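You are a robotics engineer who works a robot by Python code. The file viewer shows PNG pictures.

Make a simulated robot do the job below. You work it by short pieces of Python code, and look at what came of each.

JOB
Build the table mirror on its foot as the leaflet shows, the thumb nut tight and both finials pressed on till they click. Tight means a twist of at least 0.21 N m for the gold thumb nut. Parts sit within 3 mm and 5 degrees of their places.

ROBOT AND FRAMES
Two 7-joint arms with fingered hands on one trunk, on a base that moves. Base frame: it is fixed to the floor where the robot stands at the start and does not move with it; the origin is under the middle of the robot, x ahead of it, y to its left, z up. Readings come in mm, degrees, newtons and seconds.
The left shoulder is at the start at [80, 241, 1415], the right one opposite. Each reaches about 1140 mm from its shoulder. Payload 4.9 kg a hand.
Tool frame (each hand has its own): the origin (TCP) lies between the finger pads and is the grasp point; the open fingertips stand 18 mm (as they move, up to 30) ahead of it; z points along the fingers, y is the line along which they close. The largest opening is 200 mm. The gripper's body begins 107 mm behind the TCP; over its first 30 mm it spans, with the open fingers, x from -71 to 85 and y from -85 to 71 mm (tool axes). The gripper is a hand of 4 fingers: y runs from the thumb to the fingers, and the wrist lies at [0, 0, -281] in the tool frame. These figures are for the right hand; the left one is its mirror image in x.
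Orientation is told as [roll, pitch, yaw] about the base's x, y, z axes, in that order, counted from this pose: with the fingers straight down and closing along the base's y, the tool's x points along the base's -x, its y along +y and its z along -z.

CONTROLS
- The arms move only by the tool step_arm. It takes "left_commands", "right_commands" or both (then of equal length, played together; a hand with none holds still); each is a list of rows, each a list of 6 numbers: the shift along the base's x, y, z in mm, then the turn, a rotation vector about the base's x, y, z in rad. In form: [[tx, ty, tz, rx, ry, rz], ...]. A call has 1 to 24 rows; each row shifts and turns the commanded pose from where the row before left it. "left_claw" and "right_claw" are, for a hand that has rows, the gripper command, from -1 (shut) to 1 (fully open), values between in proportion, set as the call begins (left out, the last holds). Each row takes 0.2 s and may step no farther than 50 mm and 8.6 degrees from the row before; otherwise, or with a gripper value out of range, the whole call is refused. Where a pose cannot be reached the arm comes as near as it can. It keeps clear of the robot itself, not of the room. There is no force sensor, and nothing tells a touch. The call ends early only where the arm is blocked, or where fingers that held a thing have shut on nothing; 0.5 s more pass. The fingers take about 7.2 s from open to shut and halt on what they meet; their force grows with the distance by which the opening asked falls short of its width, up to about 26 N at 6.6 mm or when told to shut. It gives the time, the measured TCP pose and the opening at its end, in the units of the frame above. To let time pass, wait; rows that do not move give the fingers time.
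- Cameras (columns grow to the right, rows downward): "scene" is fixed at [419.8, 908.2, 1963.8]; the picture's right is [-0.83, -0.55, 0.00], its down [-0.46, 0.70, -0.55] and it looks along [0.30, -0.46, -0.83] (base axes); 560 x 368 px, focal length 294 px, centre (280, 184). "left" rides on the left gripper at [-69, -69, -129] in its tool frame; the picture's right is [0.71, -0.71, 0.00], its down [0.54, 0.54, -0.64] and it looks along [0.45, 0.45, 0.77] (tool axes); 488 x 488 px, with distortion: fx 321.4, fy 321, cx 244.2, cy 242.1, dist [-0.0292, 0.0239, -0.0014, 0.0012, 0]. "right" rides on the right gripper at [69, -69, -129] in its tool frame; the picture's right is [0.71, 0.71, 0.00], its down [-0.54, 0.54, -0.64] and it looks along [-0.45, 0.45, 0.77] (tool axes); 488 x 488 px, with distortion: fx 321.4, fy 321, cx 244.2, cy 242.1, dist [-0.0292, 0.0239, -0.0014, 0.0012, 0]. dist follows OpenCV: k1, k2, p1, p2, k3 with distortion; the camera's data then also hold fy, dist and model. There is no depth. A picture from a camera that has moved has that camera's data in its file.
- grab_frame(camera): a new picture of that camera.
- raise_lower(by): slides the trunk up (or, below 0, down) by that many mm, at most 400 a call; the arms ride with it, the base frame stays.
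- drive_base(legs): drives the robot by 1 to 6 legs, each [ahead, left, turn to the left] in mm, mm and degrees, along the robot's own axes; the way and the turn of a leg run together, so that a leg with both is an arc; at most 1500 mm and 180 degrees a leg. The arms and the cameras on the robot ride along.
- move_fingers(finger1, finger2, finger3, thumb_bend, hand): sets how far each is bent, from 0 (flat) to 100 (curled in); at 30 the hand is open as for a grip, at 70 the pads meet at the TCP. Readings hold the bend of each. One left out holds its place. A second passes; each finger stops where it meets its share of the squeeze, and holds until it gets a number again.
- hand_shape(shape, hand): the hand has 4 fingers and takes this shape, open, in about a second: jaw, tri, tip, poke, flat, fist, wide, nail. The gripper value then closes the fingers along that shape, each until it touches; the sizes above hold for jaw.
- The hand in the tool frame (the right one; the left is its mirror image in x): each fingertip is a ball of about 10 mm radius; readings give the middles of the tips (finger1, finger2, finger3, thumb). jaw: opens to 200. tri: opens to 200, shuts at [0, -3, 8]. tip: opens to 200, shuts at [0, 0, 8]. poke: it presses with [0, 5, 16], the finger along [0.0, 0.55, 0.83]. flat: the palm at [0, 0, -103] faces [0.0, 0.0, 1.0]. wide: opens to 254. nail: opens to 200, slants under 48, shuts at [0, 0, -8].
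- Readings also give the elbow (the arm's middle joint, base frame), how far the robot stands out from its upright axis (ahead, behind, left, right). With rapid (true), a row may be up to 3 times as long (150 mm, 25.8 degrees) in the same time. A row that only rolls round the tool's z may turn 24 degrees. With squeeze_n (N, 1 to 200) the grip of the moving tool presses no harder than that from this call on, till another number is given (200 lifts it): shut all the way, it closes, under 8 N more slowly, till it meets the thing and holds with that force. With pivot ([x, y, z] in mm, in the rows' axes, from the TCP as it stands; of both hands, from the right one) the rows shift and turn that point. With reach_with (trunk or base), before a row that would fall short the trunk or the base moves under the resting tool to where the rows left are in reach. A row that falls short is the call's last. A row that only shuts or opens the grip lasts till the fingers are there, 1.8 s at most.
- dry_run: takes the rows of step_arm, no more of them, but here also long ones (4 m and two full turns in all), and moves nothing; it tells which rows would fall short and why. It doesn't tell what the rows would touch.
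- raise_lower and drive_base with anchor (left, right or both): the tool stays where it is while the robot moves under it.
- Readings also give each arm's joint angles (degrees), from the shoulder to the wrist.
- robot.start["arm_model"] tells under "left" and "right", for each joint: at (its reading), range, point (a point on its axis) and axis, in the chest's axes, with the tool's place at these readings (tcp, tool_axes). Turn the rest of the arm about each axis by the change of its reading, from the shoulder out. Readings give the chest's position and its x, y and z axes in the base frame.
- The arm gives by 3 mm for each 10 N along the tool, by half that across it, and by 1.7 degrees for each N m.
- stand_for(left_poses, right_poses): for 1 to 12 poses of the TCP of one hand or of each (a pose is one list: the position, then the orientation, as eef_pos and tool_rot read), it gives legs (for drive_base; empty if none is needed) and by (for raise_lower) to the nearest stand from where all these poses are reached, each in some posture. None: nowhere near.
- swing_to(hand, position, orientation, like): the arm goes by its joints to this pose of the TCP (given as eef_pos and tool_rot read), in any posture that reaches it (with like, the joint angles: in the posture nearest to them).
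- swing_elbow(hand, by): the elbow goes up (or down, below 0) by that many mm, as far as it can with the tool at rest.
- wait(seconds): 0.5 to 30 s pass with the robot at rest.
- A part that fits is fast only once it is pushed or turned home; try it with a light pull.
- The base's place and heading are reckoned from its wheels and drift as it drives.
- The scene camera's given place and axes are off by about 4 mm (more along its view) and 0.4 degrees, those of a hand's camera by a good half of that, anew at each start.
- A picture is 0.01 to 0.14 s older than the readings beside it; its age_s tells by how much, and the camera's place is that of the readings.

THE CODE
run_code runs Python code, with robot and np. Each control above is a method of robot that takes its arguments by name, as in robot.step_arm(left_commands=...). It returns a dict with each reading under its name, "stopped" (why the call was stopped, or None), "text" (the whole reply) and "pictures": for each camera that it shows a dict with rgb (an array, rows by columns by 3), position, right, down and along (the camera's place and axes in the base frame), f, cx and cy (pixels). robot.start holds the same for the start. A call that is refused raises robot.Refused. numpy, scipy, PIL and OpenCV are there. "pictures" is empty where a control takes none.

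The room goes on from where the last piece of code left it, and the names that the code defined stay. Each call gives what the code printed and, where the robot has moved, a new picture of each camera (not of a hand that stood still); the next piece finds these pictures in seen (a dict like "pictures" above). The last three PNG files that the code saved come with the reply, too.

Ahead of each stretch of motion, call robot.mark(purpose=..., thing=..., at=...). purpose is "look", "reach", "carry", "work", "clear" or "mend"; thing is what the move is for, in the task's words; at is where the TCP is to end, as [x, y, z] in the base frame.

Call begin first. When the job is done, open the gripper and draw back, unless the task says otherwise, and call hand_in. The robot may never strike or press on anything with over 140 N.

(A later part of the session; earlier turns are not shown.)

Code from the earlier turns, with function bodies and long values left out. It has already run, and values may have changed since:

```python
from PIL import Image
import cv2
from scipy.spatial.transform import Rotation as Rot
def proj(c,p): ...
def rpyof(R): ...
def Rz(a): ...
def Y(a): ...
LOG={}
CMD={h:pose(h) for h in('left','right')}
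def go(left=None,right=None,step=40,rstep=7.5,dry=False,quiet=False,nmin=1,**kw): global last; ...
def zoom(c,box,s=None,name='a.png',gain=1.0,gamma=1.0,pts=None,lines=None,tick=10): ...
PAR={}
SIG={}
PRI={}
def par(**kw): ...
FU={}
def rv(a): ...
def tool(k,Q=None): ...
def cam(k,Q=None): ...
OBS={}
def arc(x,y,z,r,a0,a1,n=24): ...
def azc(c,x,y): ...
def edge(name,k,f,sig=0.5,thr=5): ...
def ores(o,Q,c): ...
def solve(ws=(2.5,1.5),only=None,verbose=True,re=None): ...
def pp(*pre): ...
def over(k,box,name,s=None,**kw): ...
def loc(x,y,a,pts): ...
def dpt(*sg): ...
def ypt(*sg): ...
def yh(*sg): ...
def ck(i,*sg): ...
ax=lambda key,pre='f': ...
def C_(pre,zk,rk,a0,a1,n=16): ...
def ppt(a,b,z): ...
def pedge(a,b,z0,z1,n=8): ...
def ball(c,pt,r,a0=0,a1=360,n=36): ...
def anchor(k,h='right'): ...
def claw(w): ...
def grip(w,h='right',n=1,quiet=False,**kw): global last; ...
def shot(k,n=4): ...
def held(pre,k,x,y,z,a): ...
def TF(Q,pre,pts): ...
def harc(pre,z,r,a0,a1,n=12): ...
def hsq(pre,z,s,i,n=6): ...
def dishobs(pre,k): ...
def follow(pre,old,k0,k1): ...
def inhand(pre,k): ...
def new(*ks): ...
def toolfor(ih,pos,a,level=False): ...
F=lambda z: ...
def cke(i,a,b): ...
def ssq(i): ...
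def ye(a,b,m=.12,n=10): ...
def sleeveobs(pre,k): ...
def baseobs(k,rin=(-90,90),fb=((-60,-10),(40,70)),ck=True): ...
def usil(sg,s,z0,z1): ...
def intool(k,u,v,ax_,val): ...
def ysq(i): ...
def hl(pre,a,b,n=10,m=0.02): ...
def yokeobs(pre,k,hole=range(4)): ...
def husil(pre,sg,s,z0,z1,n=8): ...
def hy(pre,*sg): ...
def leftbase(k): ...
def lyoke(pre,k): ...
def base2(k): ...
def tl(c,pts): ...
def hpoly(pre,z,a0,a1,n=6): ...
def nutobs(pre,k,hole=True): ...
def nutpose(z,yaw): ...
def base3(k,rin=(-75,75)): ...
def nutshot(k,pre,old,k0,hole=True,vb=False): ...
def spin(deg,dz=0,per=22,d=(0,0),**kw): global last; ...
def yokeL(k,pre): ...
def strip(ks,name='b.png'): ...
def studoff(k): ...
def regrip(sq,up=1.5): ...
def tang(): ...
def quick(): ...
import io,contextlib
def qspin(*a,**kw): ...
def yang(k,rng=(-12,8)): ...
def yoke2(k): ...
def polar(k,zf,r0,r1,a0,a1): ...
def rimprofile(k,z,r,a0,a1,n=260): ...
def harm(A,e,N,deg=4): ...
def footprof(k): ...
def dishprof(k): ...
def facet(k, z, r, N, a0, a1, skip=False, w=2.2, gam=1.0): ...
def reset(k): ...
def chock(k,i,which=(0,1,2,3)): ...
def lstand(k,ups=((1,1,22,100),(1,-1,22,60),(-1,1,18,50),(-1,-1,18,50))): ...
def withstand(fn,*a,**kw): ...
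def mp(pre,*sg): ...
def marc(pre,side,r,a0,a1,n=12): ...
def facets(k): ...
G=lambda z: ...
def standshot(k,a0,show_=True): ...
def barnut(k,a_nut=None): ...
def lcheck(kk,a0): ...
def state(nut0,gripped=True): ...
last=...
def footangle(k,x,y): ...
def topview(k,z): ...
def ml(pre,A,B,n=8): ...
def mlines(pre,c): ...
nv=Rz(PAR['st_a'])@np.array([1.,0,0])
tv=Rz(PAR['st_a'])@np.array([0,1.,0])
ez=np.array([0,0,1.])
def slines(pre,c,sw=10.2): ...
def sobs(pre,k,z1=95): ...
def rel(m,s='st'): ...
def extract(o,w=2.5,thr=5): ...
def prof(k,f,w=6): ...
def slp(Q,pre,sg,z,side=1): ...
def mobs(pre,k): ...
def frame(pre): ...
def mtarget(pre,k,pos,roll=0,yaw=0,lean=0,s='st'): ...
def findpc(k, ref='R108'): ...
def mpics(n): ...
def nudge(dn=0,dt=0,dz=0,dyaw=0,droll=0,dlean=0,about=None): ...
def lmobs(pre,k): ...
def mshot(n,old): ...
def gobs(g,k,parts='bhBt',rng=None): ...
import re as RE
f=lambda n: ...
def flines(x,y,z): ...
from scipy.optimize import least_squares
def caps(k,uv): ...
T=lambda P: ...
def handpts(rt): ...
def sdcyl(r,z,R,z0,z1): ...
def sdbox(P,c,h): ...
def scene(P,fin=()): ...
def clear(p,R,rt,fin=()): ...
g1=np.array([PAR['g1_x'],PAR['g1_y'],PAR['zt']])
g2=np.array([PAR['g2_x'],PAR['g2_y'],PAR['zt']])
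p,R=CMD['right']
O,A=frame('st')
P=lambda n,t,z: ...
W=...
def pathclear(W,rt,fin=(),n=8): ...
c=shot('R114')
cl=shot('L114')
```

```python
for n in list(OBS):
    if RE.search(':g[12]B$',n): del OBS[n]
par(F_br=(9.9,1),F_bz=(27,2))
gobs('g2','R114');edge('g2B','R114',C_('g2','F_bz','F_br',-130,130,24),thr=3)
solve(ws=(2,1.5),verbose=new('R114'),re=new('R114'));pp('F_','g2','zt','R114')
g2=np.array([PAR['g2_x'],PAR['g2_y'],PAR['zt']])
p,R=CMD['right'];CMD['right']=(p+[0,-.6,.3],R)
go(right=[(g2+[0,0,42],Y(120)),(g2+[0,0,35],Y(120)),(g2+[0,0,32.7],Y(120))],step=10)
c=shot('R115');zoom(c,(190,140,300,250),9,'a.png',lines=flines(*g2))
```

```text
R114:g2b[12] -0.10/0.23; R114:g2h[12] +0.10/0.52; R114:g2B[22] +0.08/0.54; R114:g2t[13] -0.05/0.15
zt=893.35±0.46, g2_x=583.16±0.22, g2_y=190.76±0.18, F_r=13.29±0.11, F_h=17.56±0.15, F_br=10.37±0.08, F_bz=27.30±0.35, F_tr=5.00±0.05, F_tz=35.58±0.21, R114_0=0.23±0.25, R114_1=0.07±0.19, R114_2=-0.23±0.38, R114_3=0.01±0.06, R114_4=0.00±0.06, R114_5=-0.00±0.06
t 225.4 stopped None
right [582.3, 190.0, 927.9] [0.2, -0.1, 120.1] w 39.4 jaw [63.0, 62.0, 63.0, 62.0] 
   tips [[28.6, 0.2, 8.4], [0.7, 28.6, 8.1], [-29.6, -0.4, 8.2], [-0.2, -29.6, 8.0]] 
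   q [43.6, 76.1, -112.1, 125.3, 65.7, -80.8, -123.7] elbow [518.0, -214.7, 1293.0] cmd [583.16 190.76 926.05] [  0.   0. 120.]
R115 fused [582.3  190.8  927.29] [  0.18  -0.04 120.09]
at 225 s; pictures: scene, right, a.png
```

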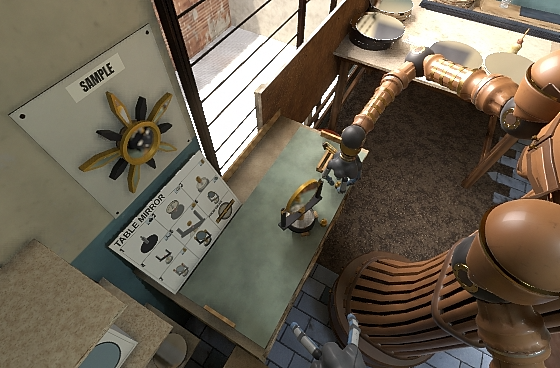

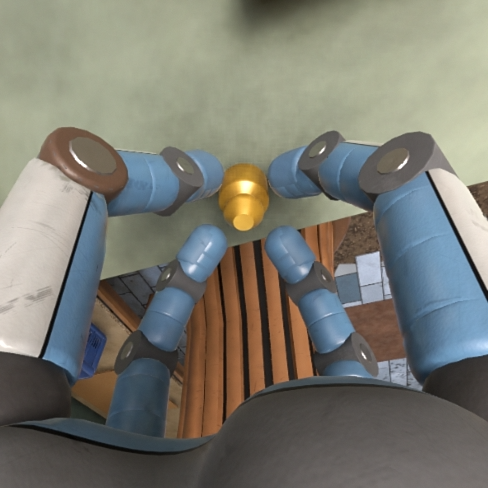

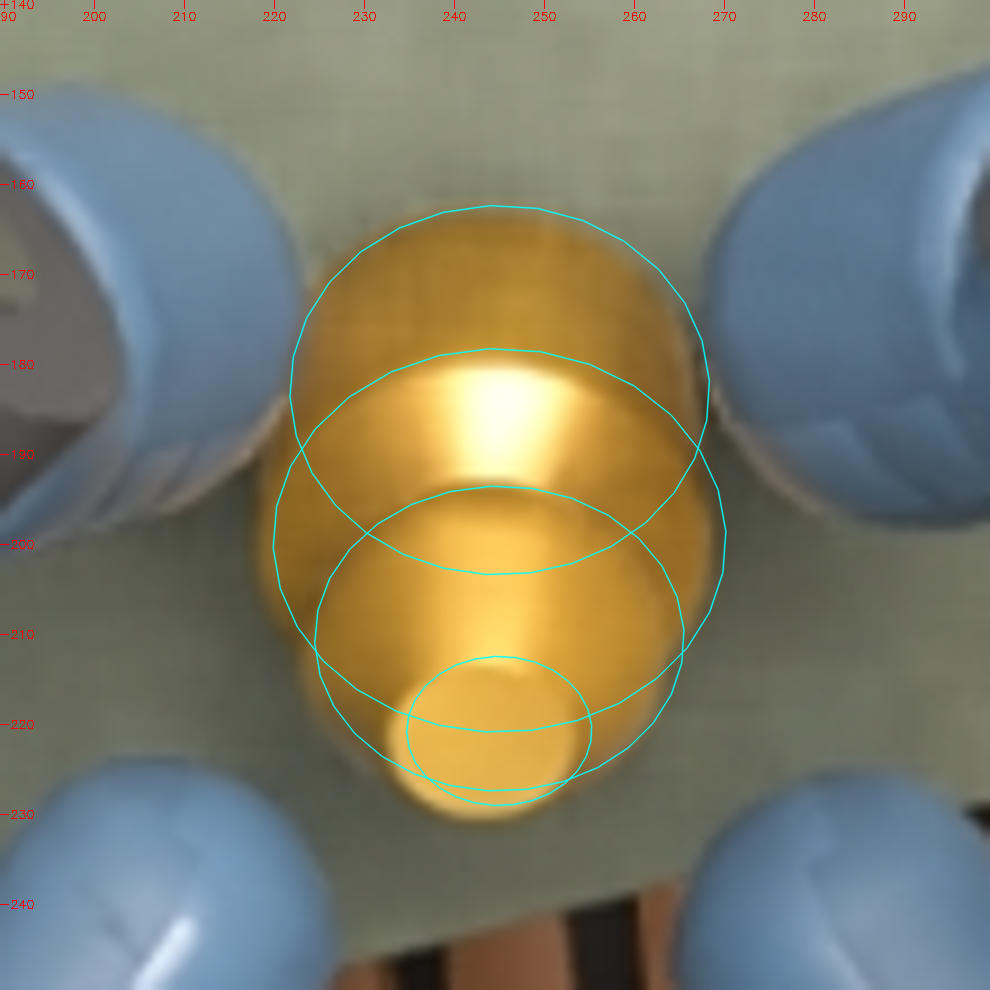

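```python
gobs('g2','R115',rng=(-55,55));edge('g2B','R115',C_('g2','F_bz','F_br',-130,130,24),thr=3)
solve(ws=(3,2,1.5),verbose=new('R115'),re=new('R115'));pp('F_','g2','R115');print(tool('R115')[0])
g2=np.array([PAR['g2_x'],PAR['g2_y'],PAR['zt']]);d=g2+[0,0,32.7]-tool('R115')[0];print(d)
p,R=CMD['right']
go(right=[(p+.7*d,R)]*4,right_claw=-1,squeeze_n=16)
c=shot('R116');zoom(c,(190,140,300,250),9,'a.png',lines=flines(*g2))
```

```text
R115:g2b[12] -0.30/0.32; R115:g2h[12] +0.29/0.55; R115:g2B[19] +0.15/0.59; R115:g2t[14] -0.05/0.17
g2_x=583.19±0.21, g2_y=190.88±0.17, F_r=13.27±0.10, F_h=17.81±0.14, F_br=10.30±0.06, F_bz=27.82±0.26, F_tr=5.01±0.04, F_tz=35.66±0.19, R115_0=0.19±0.24, R115_1=-0.77±0.18, R115_2=-0.38±0.33, R115_3=0.00±0.06, R115_4=0.02±0.06, R115_5=-0.00±0.06
[582.5  190.03 926.91]
[ 0.7   0.85 -0.86]
t 227.6 stopped None
right [583.5, 190.0, 925.8] [0.1, -0.1, 120.1] w 12.7 jaw [68.0, 67.0, 68.0, 68.0] 
   tips [[16.9, -0.5, 7.3], [0.2, 18.1, 7.5], [-16.0, 1.3, 8.5], [0.2, -13.8, 7.9]] 
   q [43.5, 76.1, -112.2, 125.1, 65.6, -80.8, -123.7] elbow [517.8, -212.2, 1288.7] cmd [583.65 191.35 925.44] [  0.   0. 120.]
R116 fused [583.43 190.05 925.94] [  0.12  -0.05 120.05]
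at 228 s; pictures: scene, right, a.png
```

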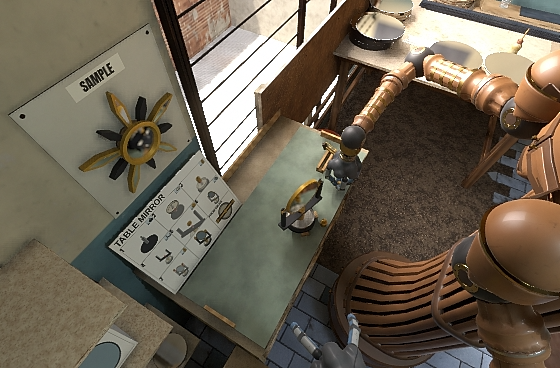

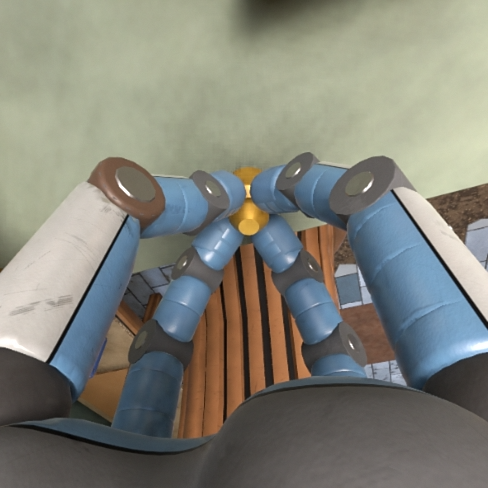

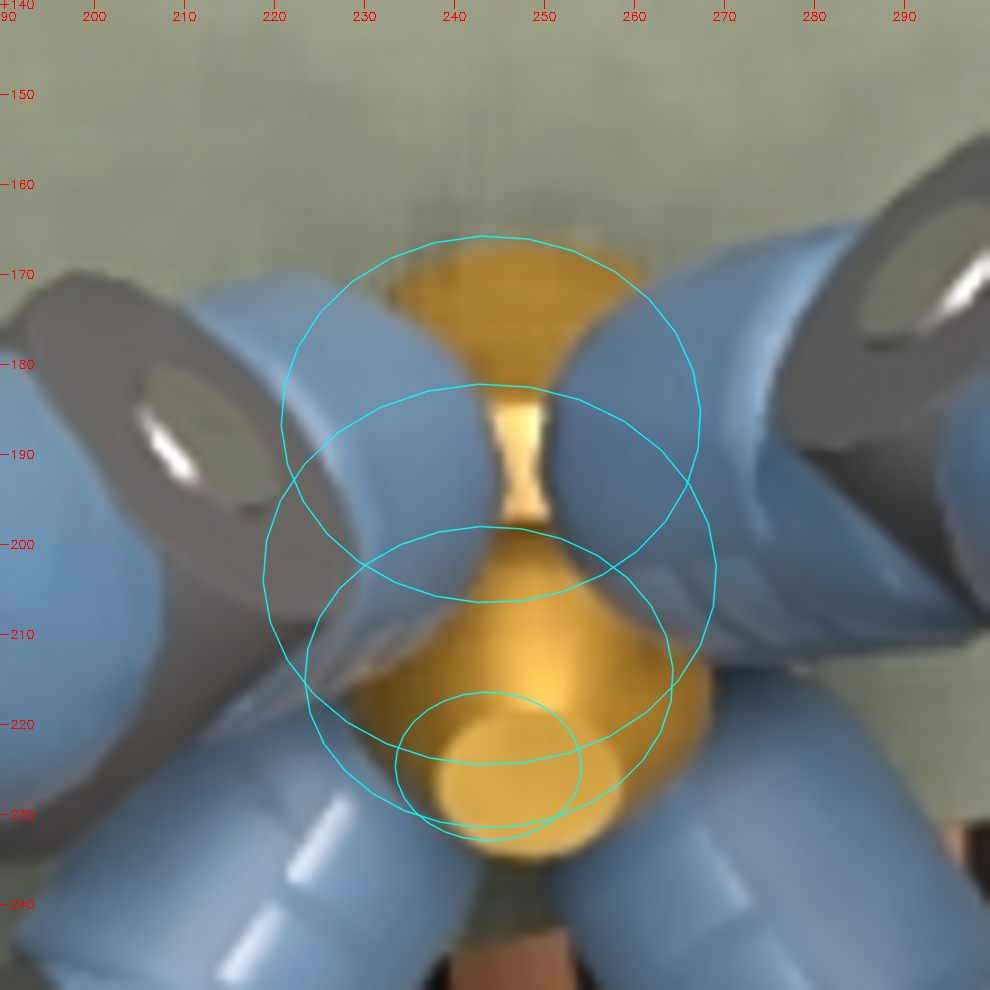

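```python
def fobs(pre,k,b=(-30,30)):
    edge('fb',k,harc(pre,0,'F_r',*b,12));OBS[k+':fb']['mix']=(1,0,-1)
    edge('ft',k,harc(pre,'F_tz','F_tr',50,310,20),thr=3)
held('h0','R116',g2[0]-.9,g2[1]-1.7,g2[2],0);SIG['h0_a']=.01;SIG['h0_z']=.5
fobs('h0','R116');solve(ws=(3,2,1.5),verbose=new('R116'),re=new('R116'));pp('h0_');ih=inhand('h0','R116');print(ih[0])
U=lambda sg,z:TF(PAR,'st',[[0,sg*PAR['y_u'],z]])[0]
RT=Y(120.2);pT=U(-1,128.5)-RT@ih[0];print(pT)
p,R=CMD['right'];CMD['right']=(p+[0,-.7,.3],R)
W=[(g2+[0,0,45],RT),(g2+[1,4,90],RT),(P(0,-200,1070),RT),(P(0,-155,1125),RT),(pT-15*tv+14*ez,RT),(pT+5*ez-2*tv,RT),(pT+1*ez,RT),(pT,RT)]
assert pathclear(W,16.5)>2
robot.mark(purpose='carry',thing='first finial',at=[float(v) for v in pT-[0,0,5]])
go(right=W,step=32)
c=shot('R117');cl=shot('L117');follow('h17','h0','R116','R117');SIG['h17_a']=.01
def hlines(pre): return [TF(PAR,pre,arc(0,0,(PAR[a] if a else 0),PAR[b],0,360,30)) for a,b in((None,'F_r'),('F_h','F_r'),('F_bz','F_br'),('F_tz','F_tr'))]
zoom(c,(0,0,330,260),4,'a.png',lines=hlines('h17')+slines('st',c)+mlines('m13',c)[:1]);zoom(cl,(160,340,230,410),12,'b.png',gain=1.5,lines=hlines('h17')+slines('st',cl))
```

```text
R116:fb[12] -0.02/0.12; R116:ft[20] -0.03/0.09
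h0_x=582.25±0.57, h0_y=188.50±0.57, h0_z=893.43±0.48, h0_a=0.00±0.01, h0_rx=-0.79±0.56, h0_ry=-0.99±0.56
[ 0.78  1.74 32.45]
[ 618.86  327.21 1117.9 ]
[(59.3, 'up'), (56.5, 'up'), (57.4, 'up'), (46.8, 'up'), (23.1, 'mirror'), (7.7, 'mirror'), (4.2, 'mirror'), (3.7, 'mirror')]
t 230.8 stopped None
right [619.8, 327.3, 1118.1] [0.2, 0.0, 120.1] w 12.7 jaw [68.0, 67.0, 68.0, 68.0] 
   tips [[16.9, -0.5, 7.3], [0.2, 18.1, 7.5], [-16.0, 1.3, 8.5], [0.2, -13.8, 7.9]] 
   q [24.2, 88.0, -90.3, 118.2, 88.0, -90.8, -116.0] elbow [602.4, -92.9, 1395.0] cmd [ 618.86  327.21 1117.9 ] [  0.    0.  120.2]
R117 fused [ 619.33  327.61 1118.45] [  0.21   0.06 120.06]
L117 fused [ 337.7   792.32 1072.15] [ 14.53  13.95 177.7 ]
at 231 s; pictures: scene, right, a.png, b.png
```

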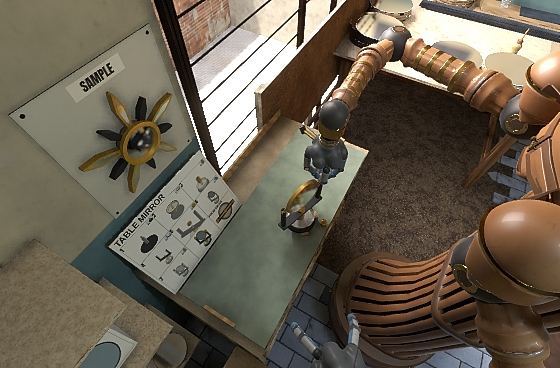

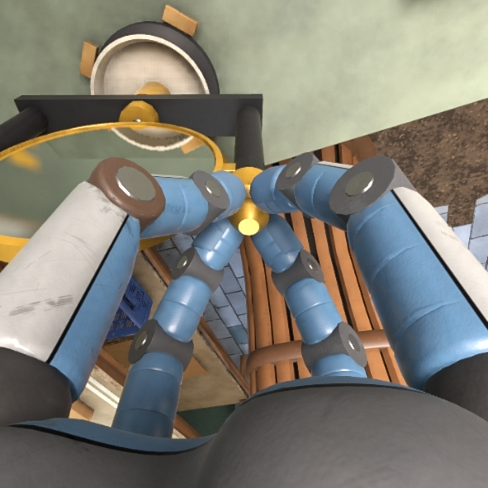

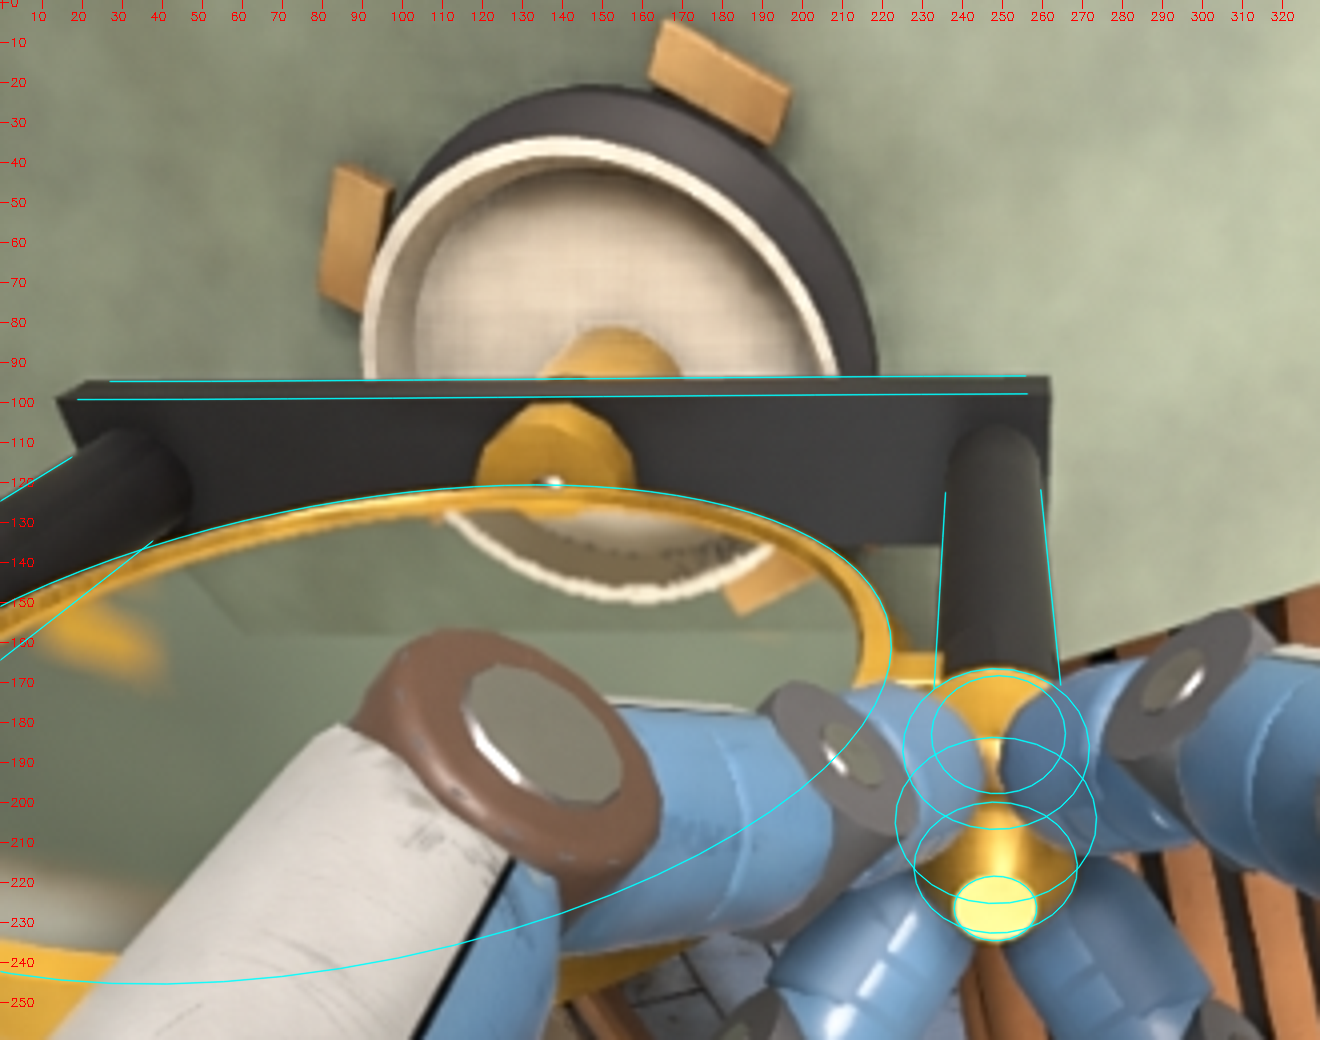

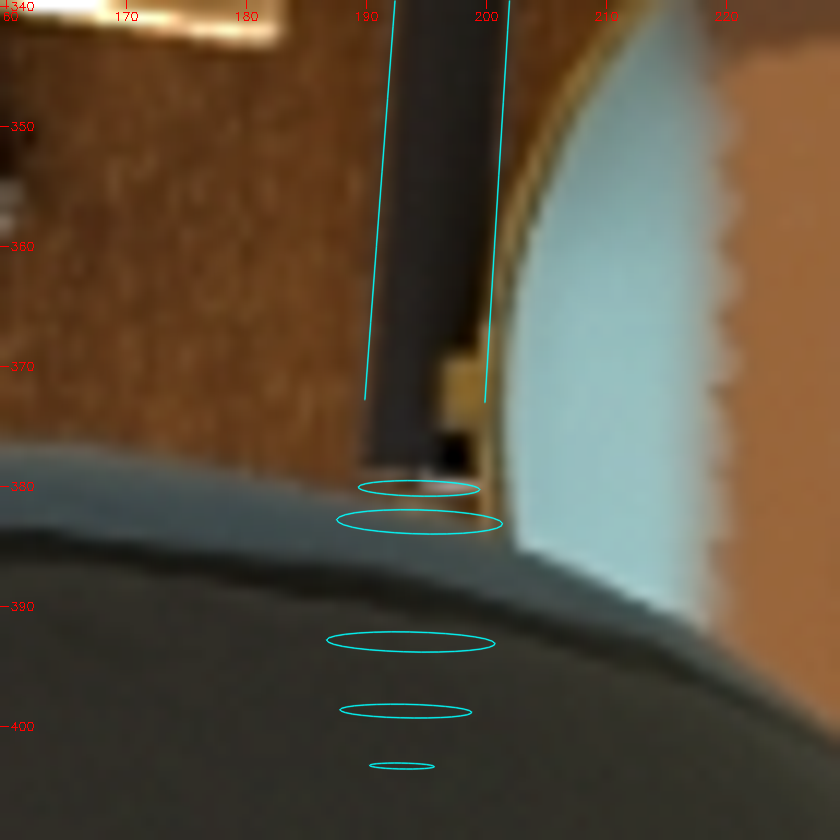

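```python
def uobs(pre,k,sg,z1=105):
    c=cam(k)
    for i in(0,3):
        uv=proj(c,[[641+75*np.cos(np.radians(48.6+90*i)),413+75*np.sin(np.radians(48.6+90*i)),900]])[0]
        if uv[1]>10: chock(k,i,(0,1))
    m=(azc(c,PAR[pre+'_x'],PAR[pre+'_y'])-PAR[pre+'_a']+90)%180-90
    edge('dr',k,C_(pre,'do_h','d_ri',-m-65,-m+65,20),thr=2)
    edge('e0',k,hl(pre,(1,sg*72,0),(1,sg*101,0)));edge('e2',k,hl(pre,(1,-sg*50,0),(1,-sg*101,0)))
    for s in(1,-1): edge(f'u{sg}{s}',k,husil(pre,sg,s,68,z1))
def frel(pre,sg,s='st'):
    O,A=frame(s);q=(TF(PAR,pre,[[0,0,0],[0,0,1]])-O)@A-[0,sg*PAR['y_u'],0];print('finial base',q[0].round(2),'lean n,t',np.degrees(q[1]-q[0])[:2].round(2));return q[0],np.degrees(q[1]-q[0])[:2]
def fshot(n,old,sg,take=True,s='st',zs=.4):
    k=f'R{n}';kk=f'L{n}';pre=f'h{n-100}'
    if take:
        with contextlib.redirect_stdout(io.StringIO()): shot(k);shot(kk)
    follow(pre,f'h{old-100}',f'R{old}',k);SIG[pre+'_a']=.01;SIG[pre+'_z']=zs
    for a in('_rx','_ry'): PRI[pre+a]=PAR[pre+a]
    uobs(s,k,sg);fobs(pre,k);lstand(kk,ups=((1,1,22,100),(1,-1,22,80),(-1,1,18,40),(-1,-1,18,40))) if s=='st' else None
    solve(ws=(3,2,1.5),verbose=new(k,kk),re=new(k,kk));pp(pre+'_',s+'_',k);r=frel(pre,sg,s);print('tool',tool(k)[0],rpyof(tool(k)[1]),'cmd',CMD['right'][0],rpyof(CMD['right'][1]),'inhand',inhand(pre,k)[0])
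    c=cam(k);cl=cam(kk);box=(175,355,215,395) if sg<0 else (252,352,300,400)
    A=zoom(c,(200,140,300,240),7,None,lines=hlines(pre)+slines(s,c));B=cv2.resize(zoom(cl,box,16,None,gain=1.5,lines=hlines(pre)[:1]),(700,700));C=zoom(c,(200,140,300,240),7,None);D=cv2.resize(zoom(cl,box,16,None,gain=1.7),(700,700))
    Image.fromarray(np.vstack([np.hstack([A,B]),np.hstack([C,D])])).save('a.png');return r
q,ln=fshot(117,116,-1,False) if False else (None,None)
for a in('x','y','z','a','rx','ry'): par(**{'h16_'+a:PAR['h0_'+a]})
q,ln=fshot(117,116,-1,False)
```

```text
R117:ck00[6] -0.18/0.58; R117:ck01[6] -0.12/0.23; R117:ck30[6] -0.24/0.24; R117:ck31[6] +0.61/0.69; R117:dr[20] +0.05/0.13; R117:e0[10] -0.04/0.06; R117:e2[10] -0.06/0.08; R117:u-11[7] -0.10/0.15; R117:u-1-1[8] +0.07/0.10; R117:fb[12] -0.01/0.10; R117:ft[20] -0.11/0.16; L117:fbot[6] +0.00/0.06; L117:fbot2[6] -0.06/0.13; L117:u11[8] +0.12/0.20; L117:u1-1[8] -0.06/0.13; L117:u-11[8] +0.14/0.18; L117:u-1-1[8] -0.15/0.19; L117:b1[14] +0.03/0.16; L117:b3[6] +0.08/0.11
st_x=640.84±0.12, st_y=413.58±0.11, st_z=956.79±0.45, st_a=-14.82±0.04, st_rx=0.03±0.06, st_ry=0.07±0.08, R117_0=-0.09±0.21, R117_1=-0.00±0.17, R117_2=-0.11±0.33, R117_3=0.02±0.05, R117_4=-0.01±0.05, R117_5=0.03±0.05, h17_x=618.39±0.35, h17_y=325.77±0.37, h17_z=1086.15±0.39, h17_a=0.02±0.01, h17_rx=-1.20±0.56, h17_ry=-1.04±0.53
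finial base [  0.58   0.24 129.39] lean n,t [-1.39  0.91]
tool [ 619.24  327.61 1118.34] [  0.19   0.05 120.09] cmd [ 618.86  327.21 1117.9 ] [  0.    0.  120.2] inhand [ 1.14  1.55 32.19]
at 231 s; pictures: a.png
```

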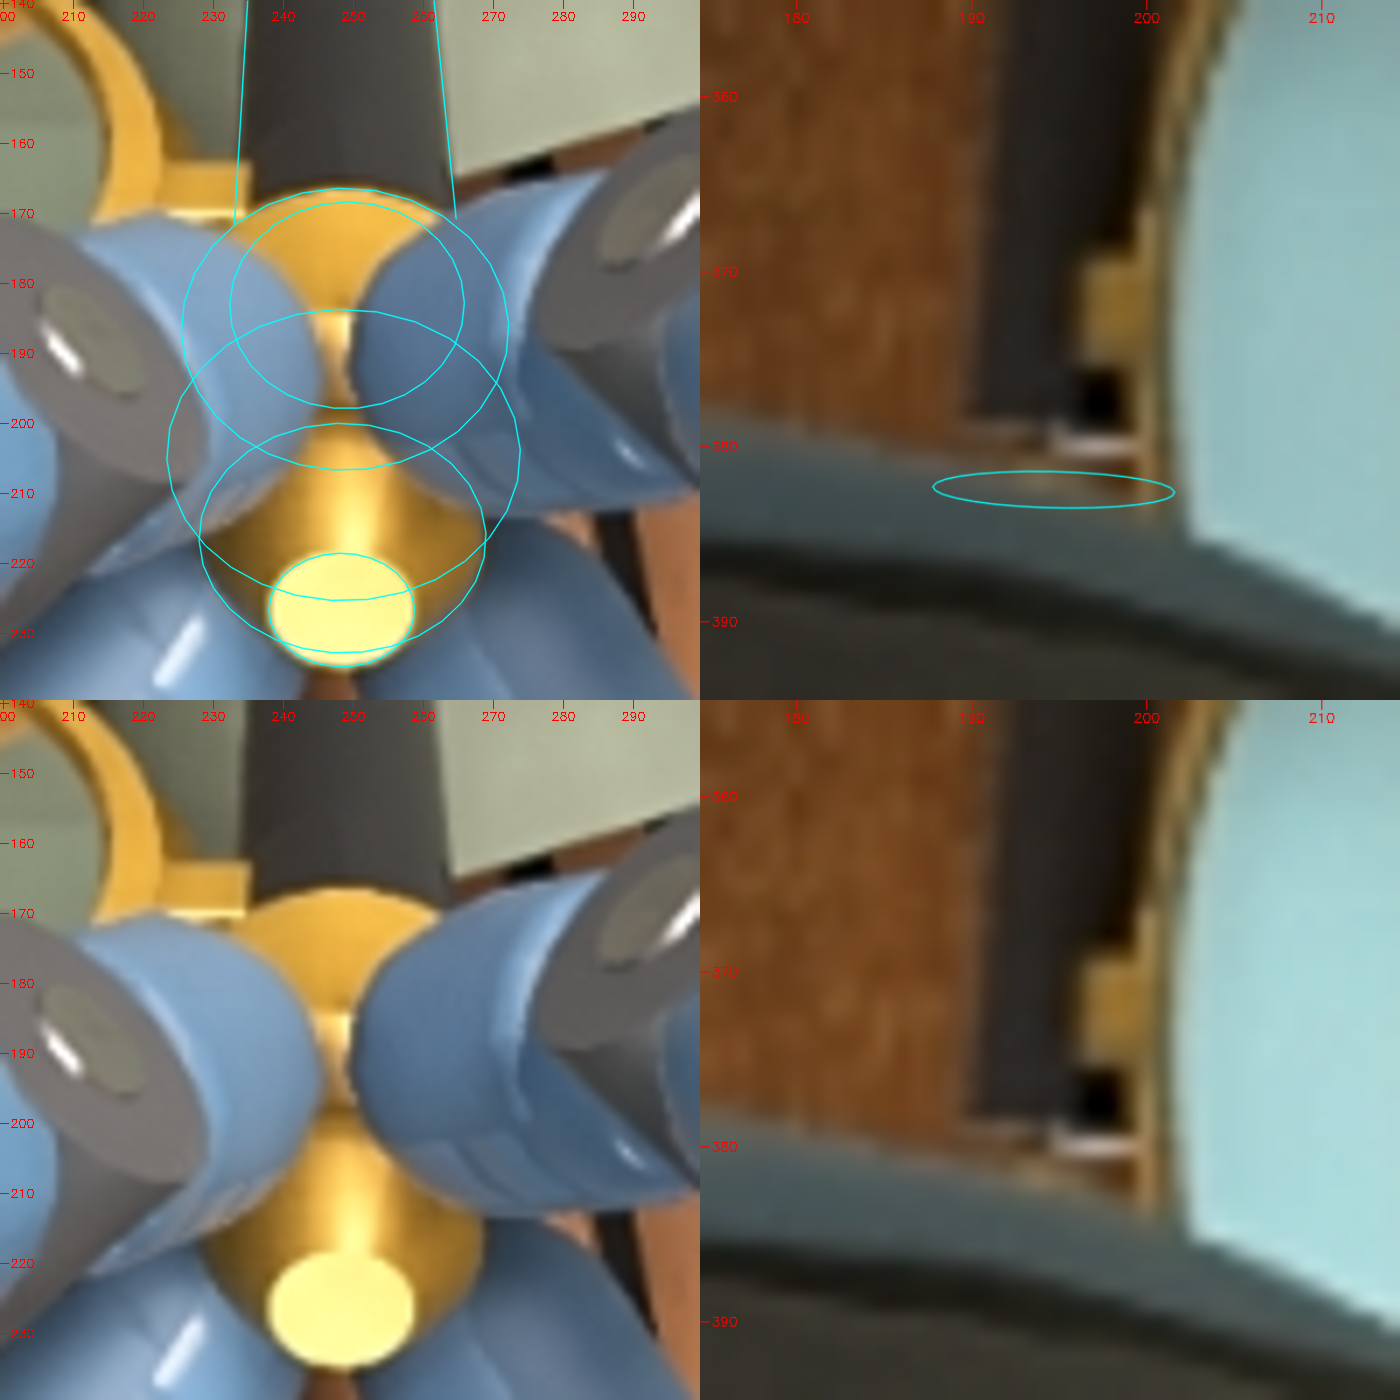

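```python
def fnudge(**kw): return nudge(about=CMD['right'][0]+CMD['right'][1]@ih[0],**kw)
p1,R1_=fnudge(dn=-.4,dt=0,dz=-4.6,dlean=1.1,droll=.8)
go(right=[(p1,R1_)],nmin=3)
q,ln=fshot(118,117,-1)
```

```text
t 231.8 stopped None
right [619.1, 325.7, 1113.1] [0.4, -1.1, 120.5] w 12.7 jaw [68.0, 67.0, 68.0, 68.0] 
   tips [[16.9, -0.5, 7.3], [0.2, 18.1, 7.5], [-16.0, 0.1, 7.8], [0.2, -13.8, 7.9]] 
   q [24.8, 87.1, -90.4, 118.0, 88.0, -90.1, -117.3] elbow [603.3, -94.0, 1391.2] cmd [ 618.96  326.72 1113.31] [  0.21  -1.34 120.2 ]
R118:ck00[5] +0.02/0.69; R118:ck01[6] -0.20/0.23; R118:dr[20] +0.04/0.17; R118:e0[10] +0.07/0.09; R118:e2[10] -0.02/0.10; R118:u-11[7] -0.04/0.16; R118:u-1-1[8] +0.16/0.26; R118:fb[12] -0.01/0.10; R118:ft[20] -0.04/0.10; L118:fbot[6] +0.00/0.06; L118:fbot2[6] -0.08/0.12; L118:u11[8] +0.10/0.19; L118:u1-1[8] -0.08/0.17; L118:u-11[8] +0.19/0.20; L118:u-1-1[8] -0.18/0.20; L118:b1[14] +0.02/0.12; L118:b3[6] +0.08/0.11
st_x=640.85±0.12, st_y=413.58±0.11, st_z=956.69±0.44, st_a=-14.82±0.04, st_rx=0.06±0.06, st_ry=0.06±0.08, R118_0=-0.24±0.21, R118_1=0.65±0.16, R118_2=0.14±0.33, R118_3=0.01±0.05, R118_4=0.00±0.05, R118_5=-0.01±0.04, h18_x=617.96±0.35, h18_y=325.56±0.37, h18_z=1081.25±0.38, h18_a=0.47±0.01, h18_rx=-0.05±0.55, h18_ry=-0.21±0.52
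finial base [  0.23  -0.01 124.62] lean n,t [-0.29  0.03]
tool [ 619.18  326.75 1113.53] [  0.47  -1.14 120.52] cmd [ 618.96  326.72 1113.31] [  0.21  -1.34 120.2 ] inhand [ 1.05  1.39 32.28]
at 232 s; pictures: scene, right, a.png
```

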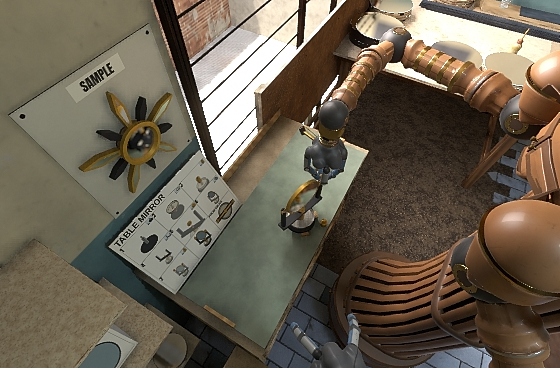

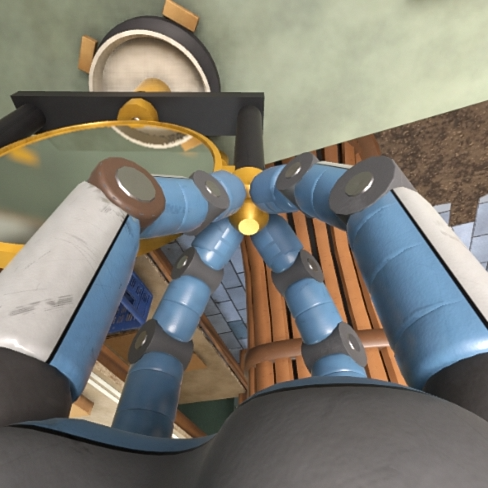

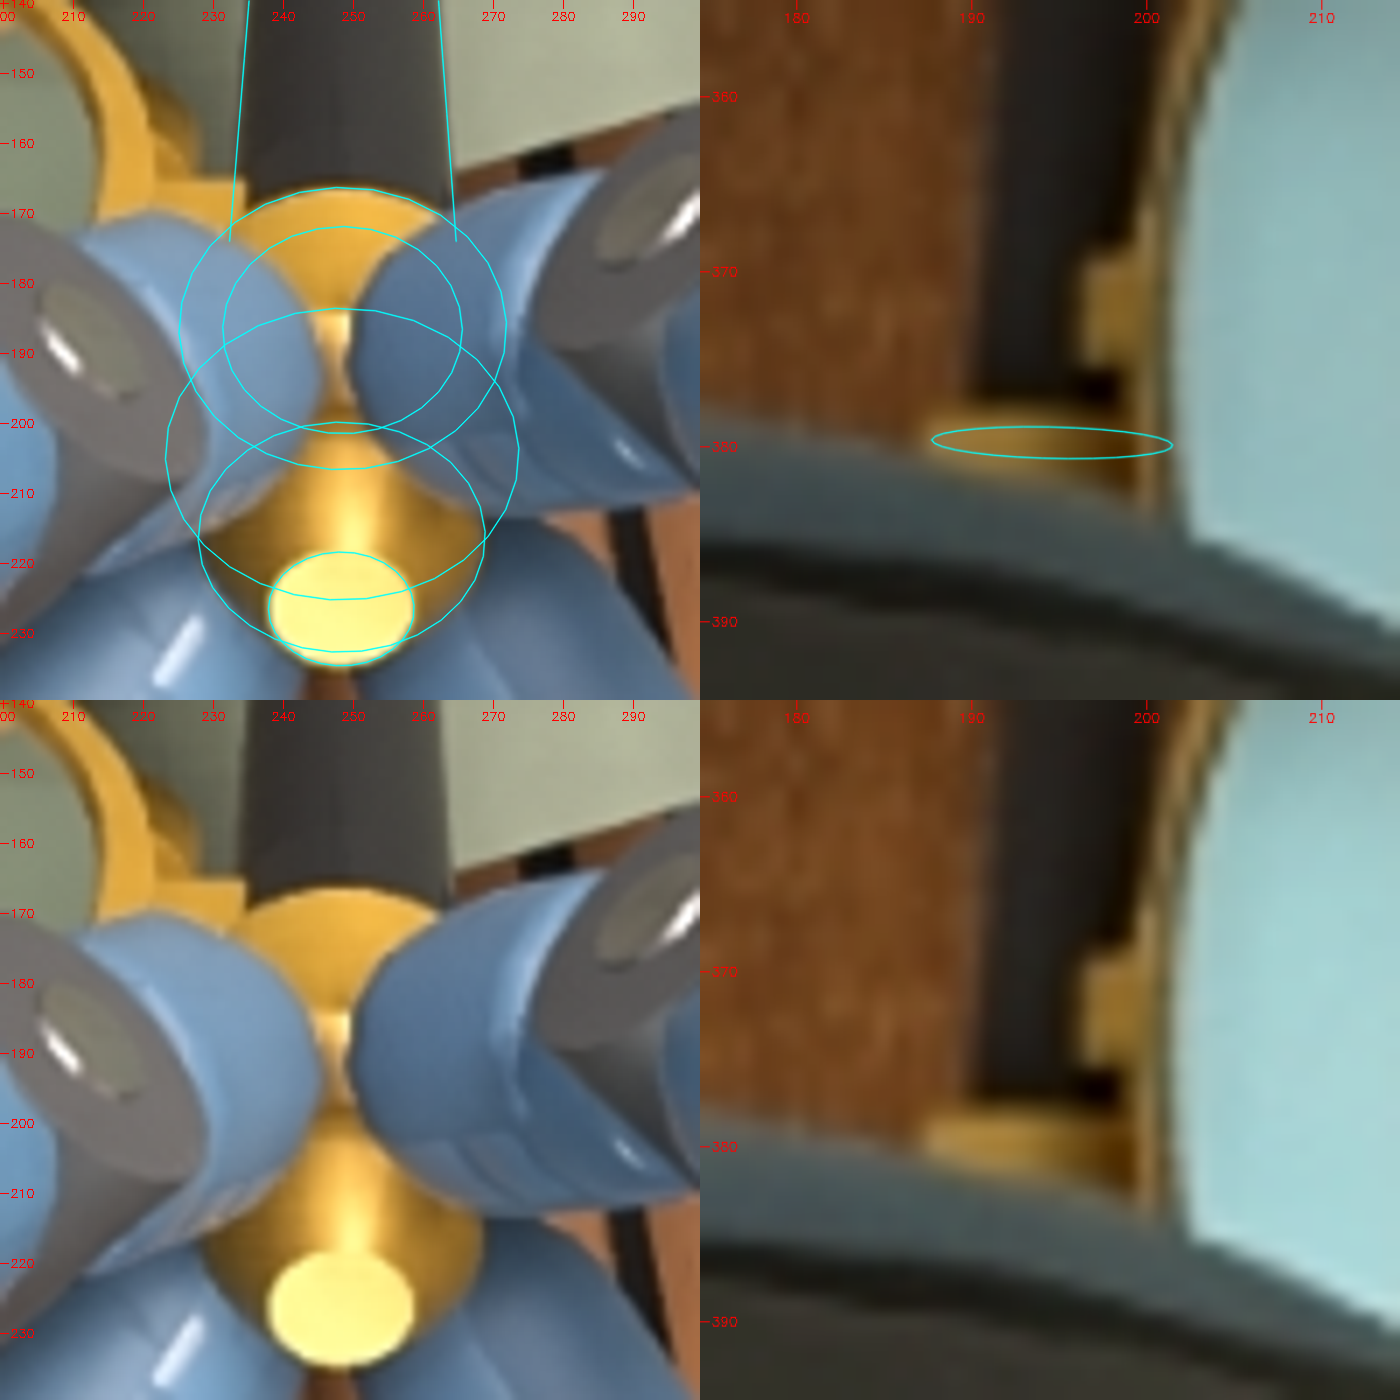

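```python
robot.mark(purpose='work',thing='first finial',at=[619.0,326.7,1105.0])
p1,R1_=fnudge(dz=-4)
go(right=[(p1,R1_)],nmin=3)
q,ln=fshot(119,118,-1)
```

```text
t 232.5 stopped None
right [618.1, 326.8, 1109.5] [0.5, -1.1, 120.5] w 12.6 jaw [68.0, 67.0, 68.0, 68.0] 
   tips [[16.9, -0.5, 7.3], [0.2, 18.1, 7.5], [-16.0, 0.1, 7.8], [0.2, -13.8, 7.9]] 
   q [24.8, 86.9, -90.6, 118.0, 87.8, -90.1, -117.3] elbow [602.5, -91.8, 1384.3] cmd [ 618.96  326.72 1109.31] [  0.21  -1.34 120.2 ]
R119:ck00[5] +0.05/0.74; R119:ck01[6] -0.23/0.30; R119:dr[20] +0.05/0.14; R119:e0[10] +0.01/0.13; R119:e2[10] -0.03/0.12; R119:u-11[8] +0.21/0.51; R119:u-1-1[8] -0.13/0.38; R119:fb[12] -0.01/0.08; R119:ft[20] -0.06/0.12; L119:fbot[6] +0.00/0.06; L119:fbot2[6] -0.06/0.10; L119:u11[8] +0.10/0.17; L119:u1-1[8] -0.06/0.15; L119:u-11[8] +0.16/0.18; L119:u-1-1[8] -0.17/0.20; L119:b1[14] +0.02/0.12; L119:b3[6] +0.08/0.11
st_x=640.84±0.12, st_y=413.59±0.11, st_z=956.62±0.43, st_a=-14.82±0.04, st_rx=0.06±0.06, st_ry=0.06±0.08, R119_0=0.56±0.20, R119_1=0.02±0.16, R119_2=0.08±0.33, R119_3=0.02±0.05, R119_4=-0.04±0.05, R119_5=-0.00±0.04, h19_x=617.91±0.35, h19_y=325.91±0.36, h19_z=1077.94±0.38, h19_a=0.45±0.01, h19_rx=-0.09±0.55, h19_ry=-0.31±0.52
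finial base [  0.12   0.33 121.4 ] lean n,t [-0.39  0.05]
tool [ 618.97  327.06 1110.22] [  0.43  -1.09 120.51] cmd [ 618.96  326.72 1109.31] [  0.21  -1.34 120.2 ] inhand [ 1.07  1.25 32.28]
at 233 s; pictures: scene, a.png
```

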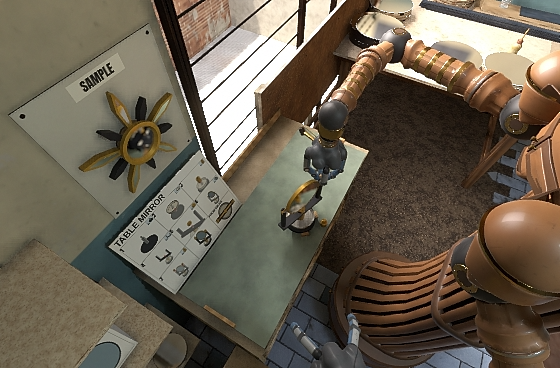

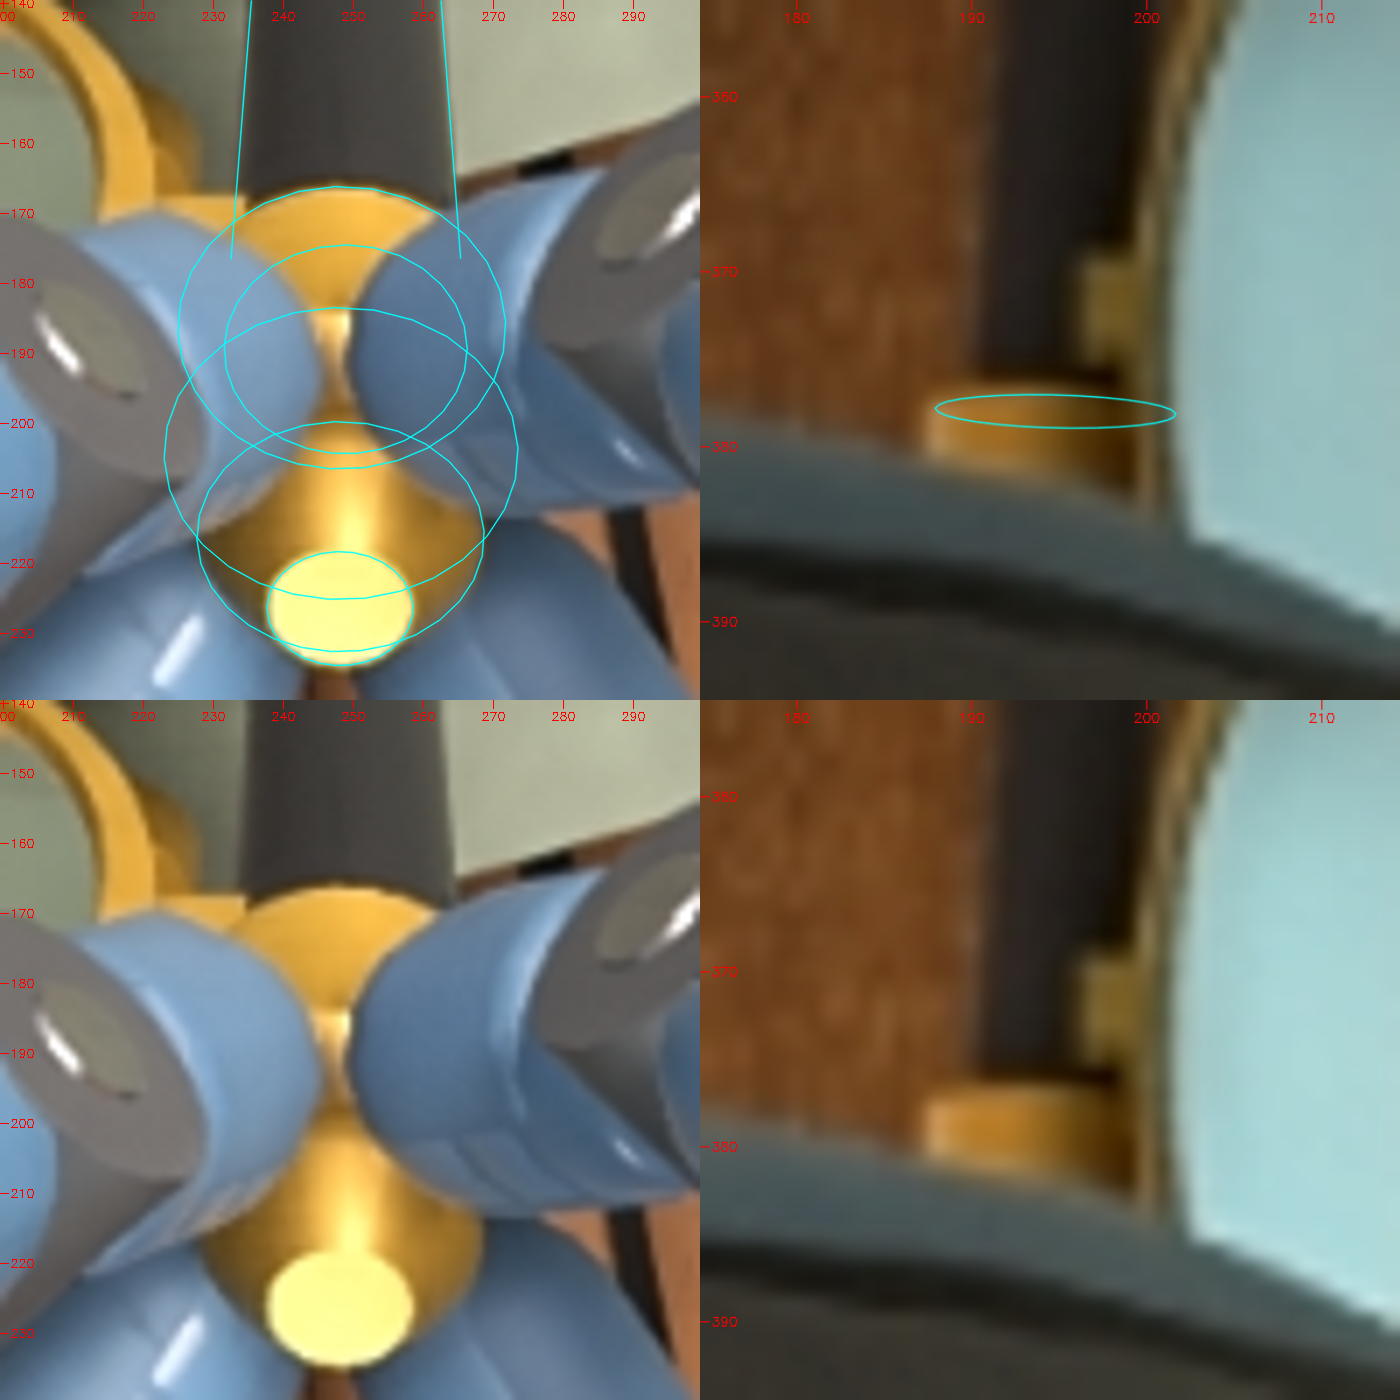

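```python
def ledge(kk,sg):
    # row of the finial's lower edge in the left picture, relative to the near upright's foot as reference
    g=LOG[kk]['rgb'].astype(np.float32);u0,u1,v0,v1=(191,195,371,381) if sg<0 else (273,278,363,377)
    pr=g[v0:v1,u0:u1].mean(1)@[.5,.5,0];x=np.arange(0,len(pr)-1,.05);y=np.interp(x,np.arange(len(pr)),pr);h=(pr[:2].mean()+pr.max())/2
    return round(float(v0+x[np.argmax(y>h)]),2)
def uobs(pre,k,sg,z1=92):
    c=cam(k)
    for i in(0,3):
        uv=proj(c,[[641+75*np.cos(np.radians(48.6+90*i)),413+75*np.sin(np.radians(48.6+90*i)),900]])[0]
        if uv[1]>10: chock(k,i,(0,1))
    m=(azc(c,PAR[pre+'_x'],PAR[pre+'_y'])-PAR[pre+'_a']+90)%180-90
    edge('dr',k,C_(pre,'do_h','d_ri',-m-65,-m+65,20),thr=2)
    edge('e0',k,hl(pre,(1,sg*72,0),(1,sg*101,0)));edge('e2',k,hl(pre,(1,-sg*50,0),(1,-sg*101,0)))
    for s in(1,-1): edge(f'u{sg}{s}',k,husil(pre,sg,s,68,z1))
def pstate(n,old,sg):
    with contextlib.redirect_stdout(io.StringIO()): q,ln=fshot(n,old,sg,zs=1.)
    k=f'R{n}';p,R=tool(k);pre=f'h{n-100}'
    print(n,'cmd z %.1f fused z %.1f tool z %.1f'%(CMD['right'][0][2],FU[k][0][2],p[2]),'dxy',(p-CMD['right'][0])[:2].round(1),'rpy',rpyof(R).round(2),'base',q.round(2),'lean',ln.round(1),'inhand',inhand(pre,k)[0].round(1),'Lrow',ledge(f'L{n}',sg),'w',last['right_width'],
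      'res',{a:round(float(ores(OBS[f'L{n}:'+a],PAR,cam(f'L{n}')).mean()),2) for a in('u11','u1-1','b1','fbot','fbot2')})
    for a in list(OBS):
        if a.split(':')[0] in(k,f'L{n}'): del OBS[a]
print([ledge(f'L{n}',-1) for n in(118,119)])
p1,R1_=fnudge(dz=-4,dt=-.15)
go(right=[(p1,R1_)],nmin=3,quiet=True);pstate(120,119,-1)
```

```text
[378.1, 376.6]
120 cmd z 1105.3 fused z 1107.5 tool z 1107.3 dxy [ 0. -0.] rpy [  0.3   -1.03 120.56] base [  0.61  -0.09 118.78] lean [-0.8  0.1] inhand [ 1.2  1.  32. ] Lrow 374.75 w 12.6 res {'u11': 0.13, 'u1-1': -0.04, 'b1': 0.0, 'fbot': 0.05, 'fbot2': -0.03}
at 233 s; pictures: scene, right, a.png
```

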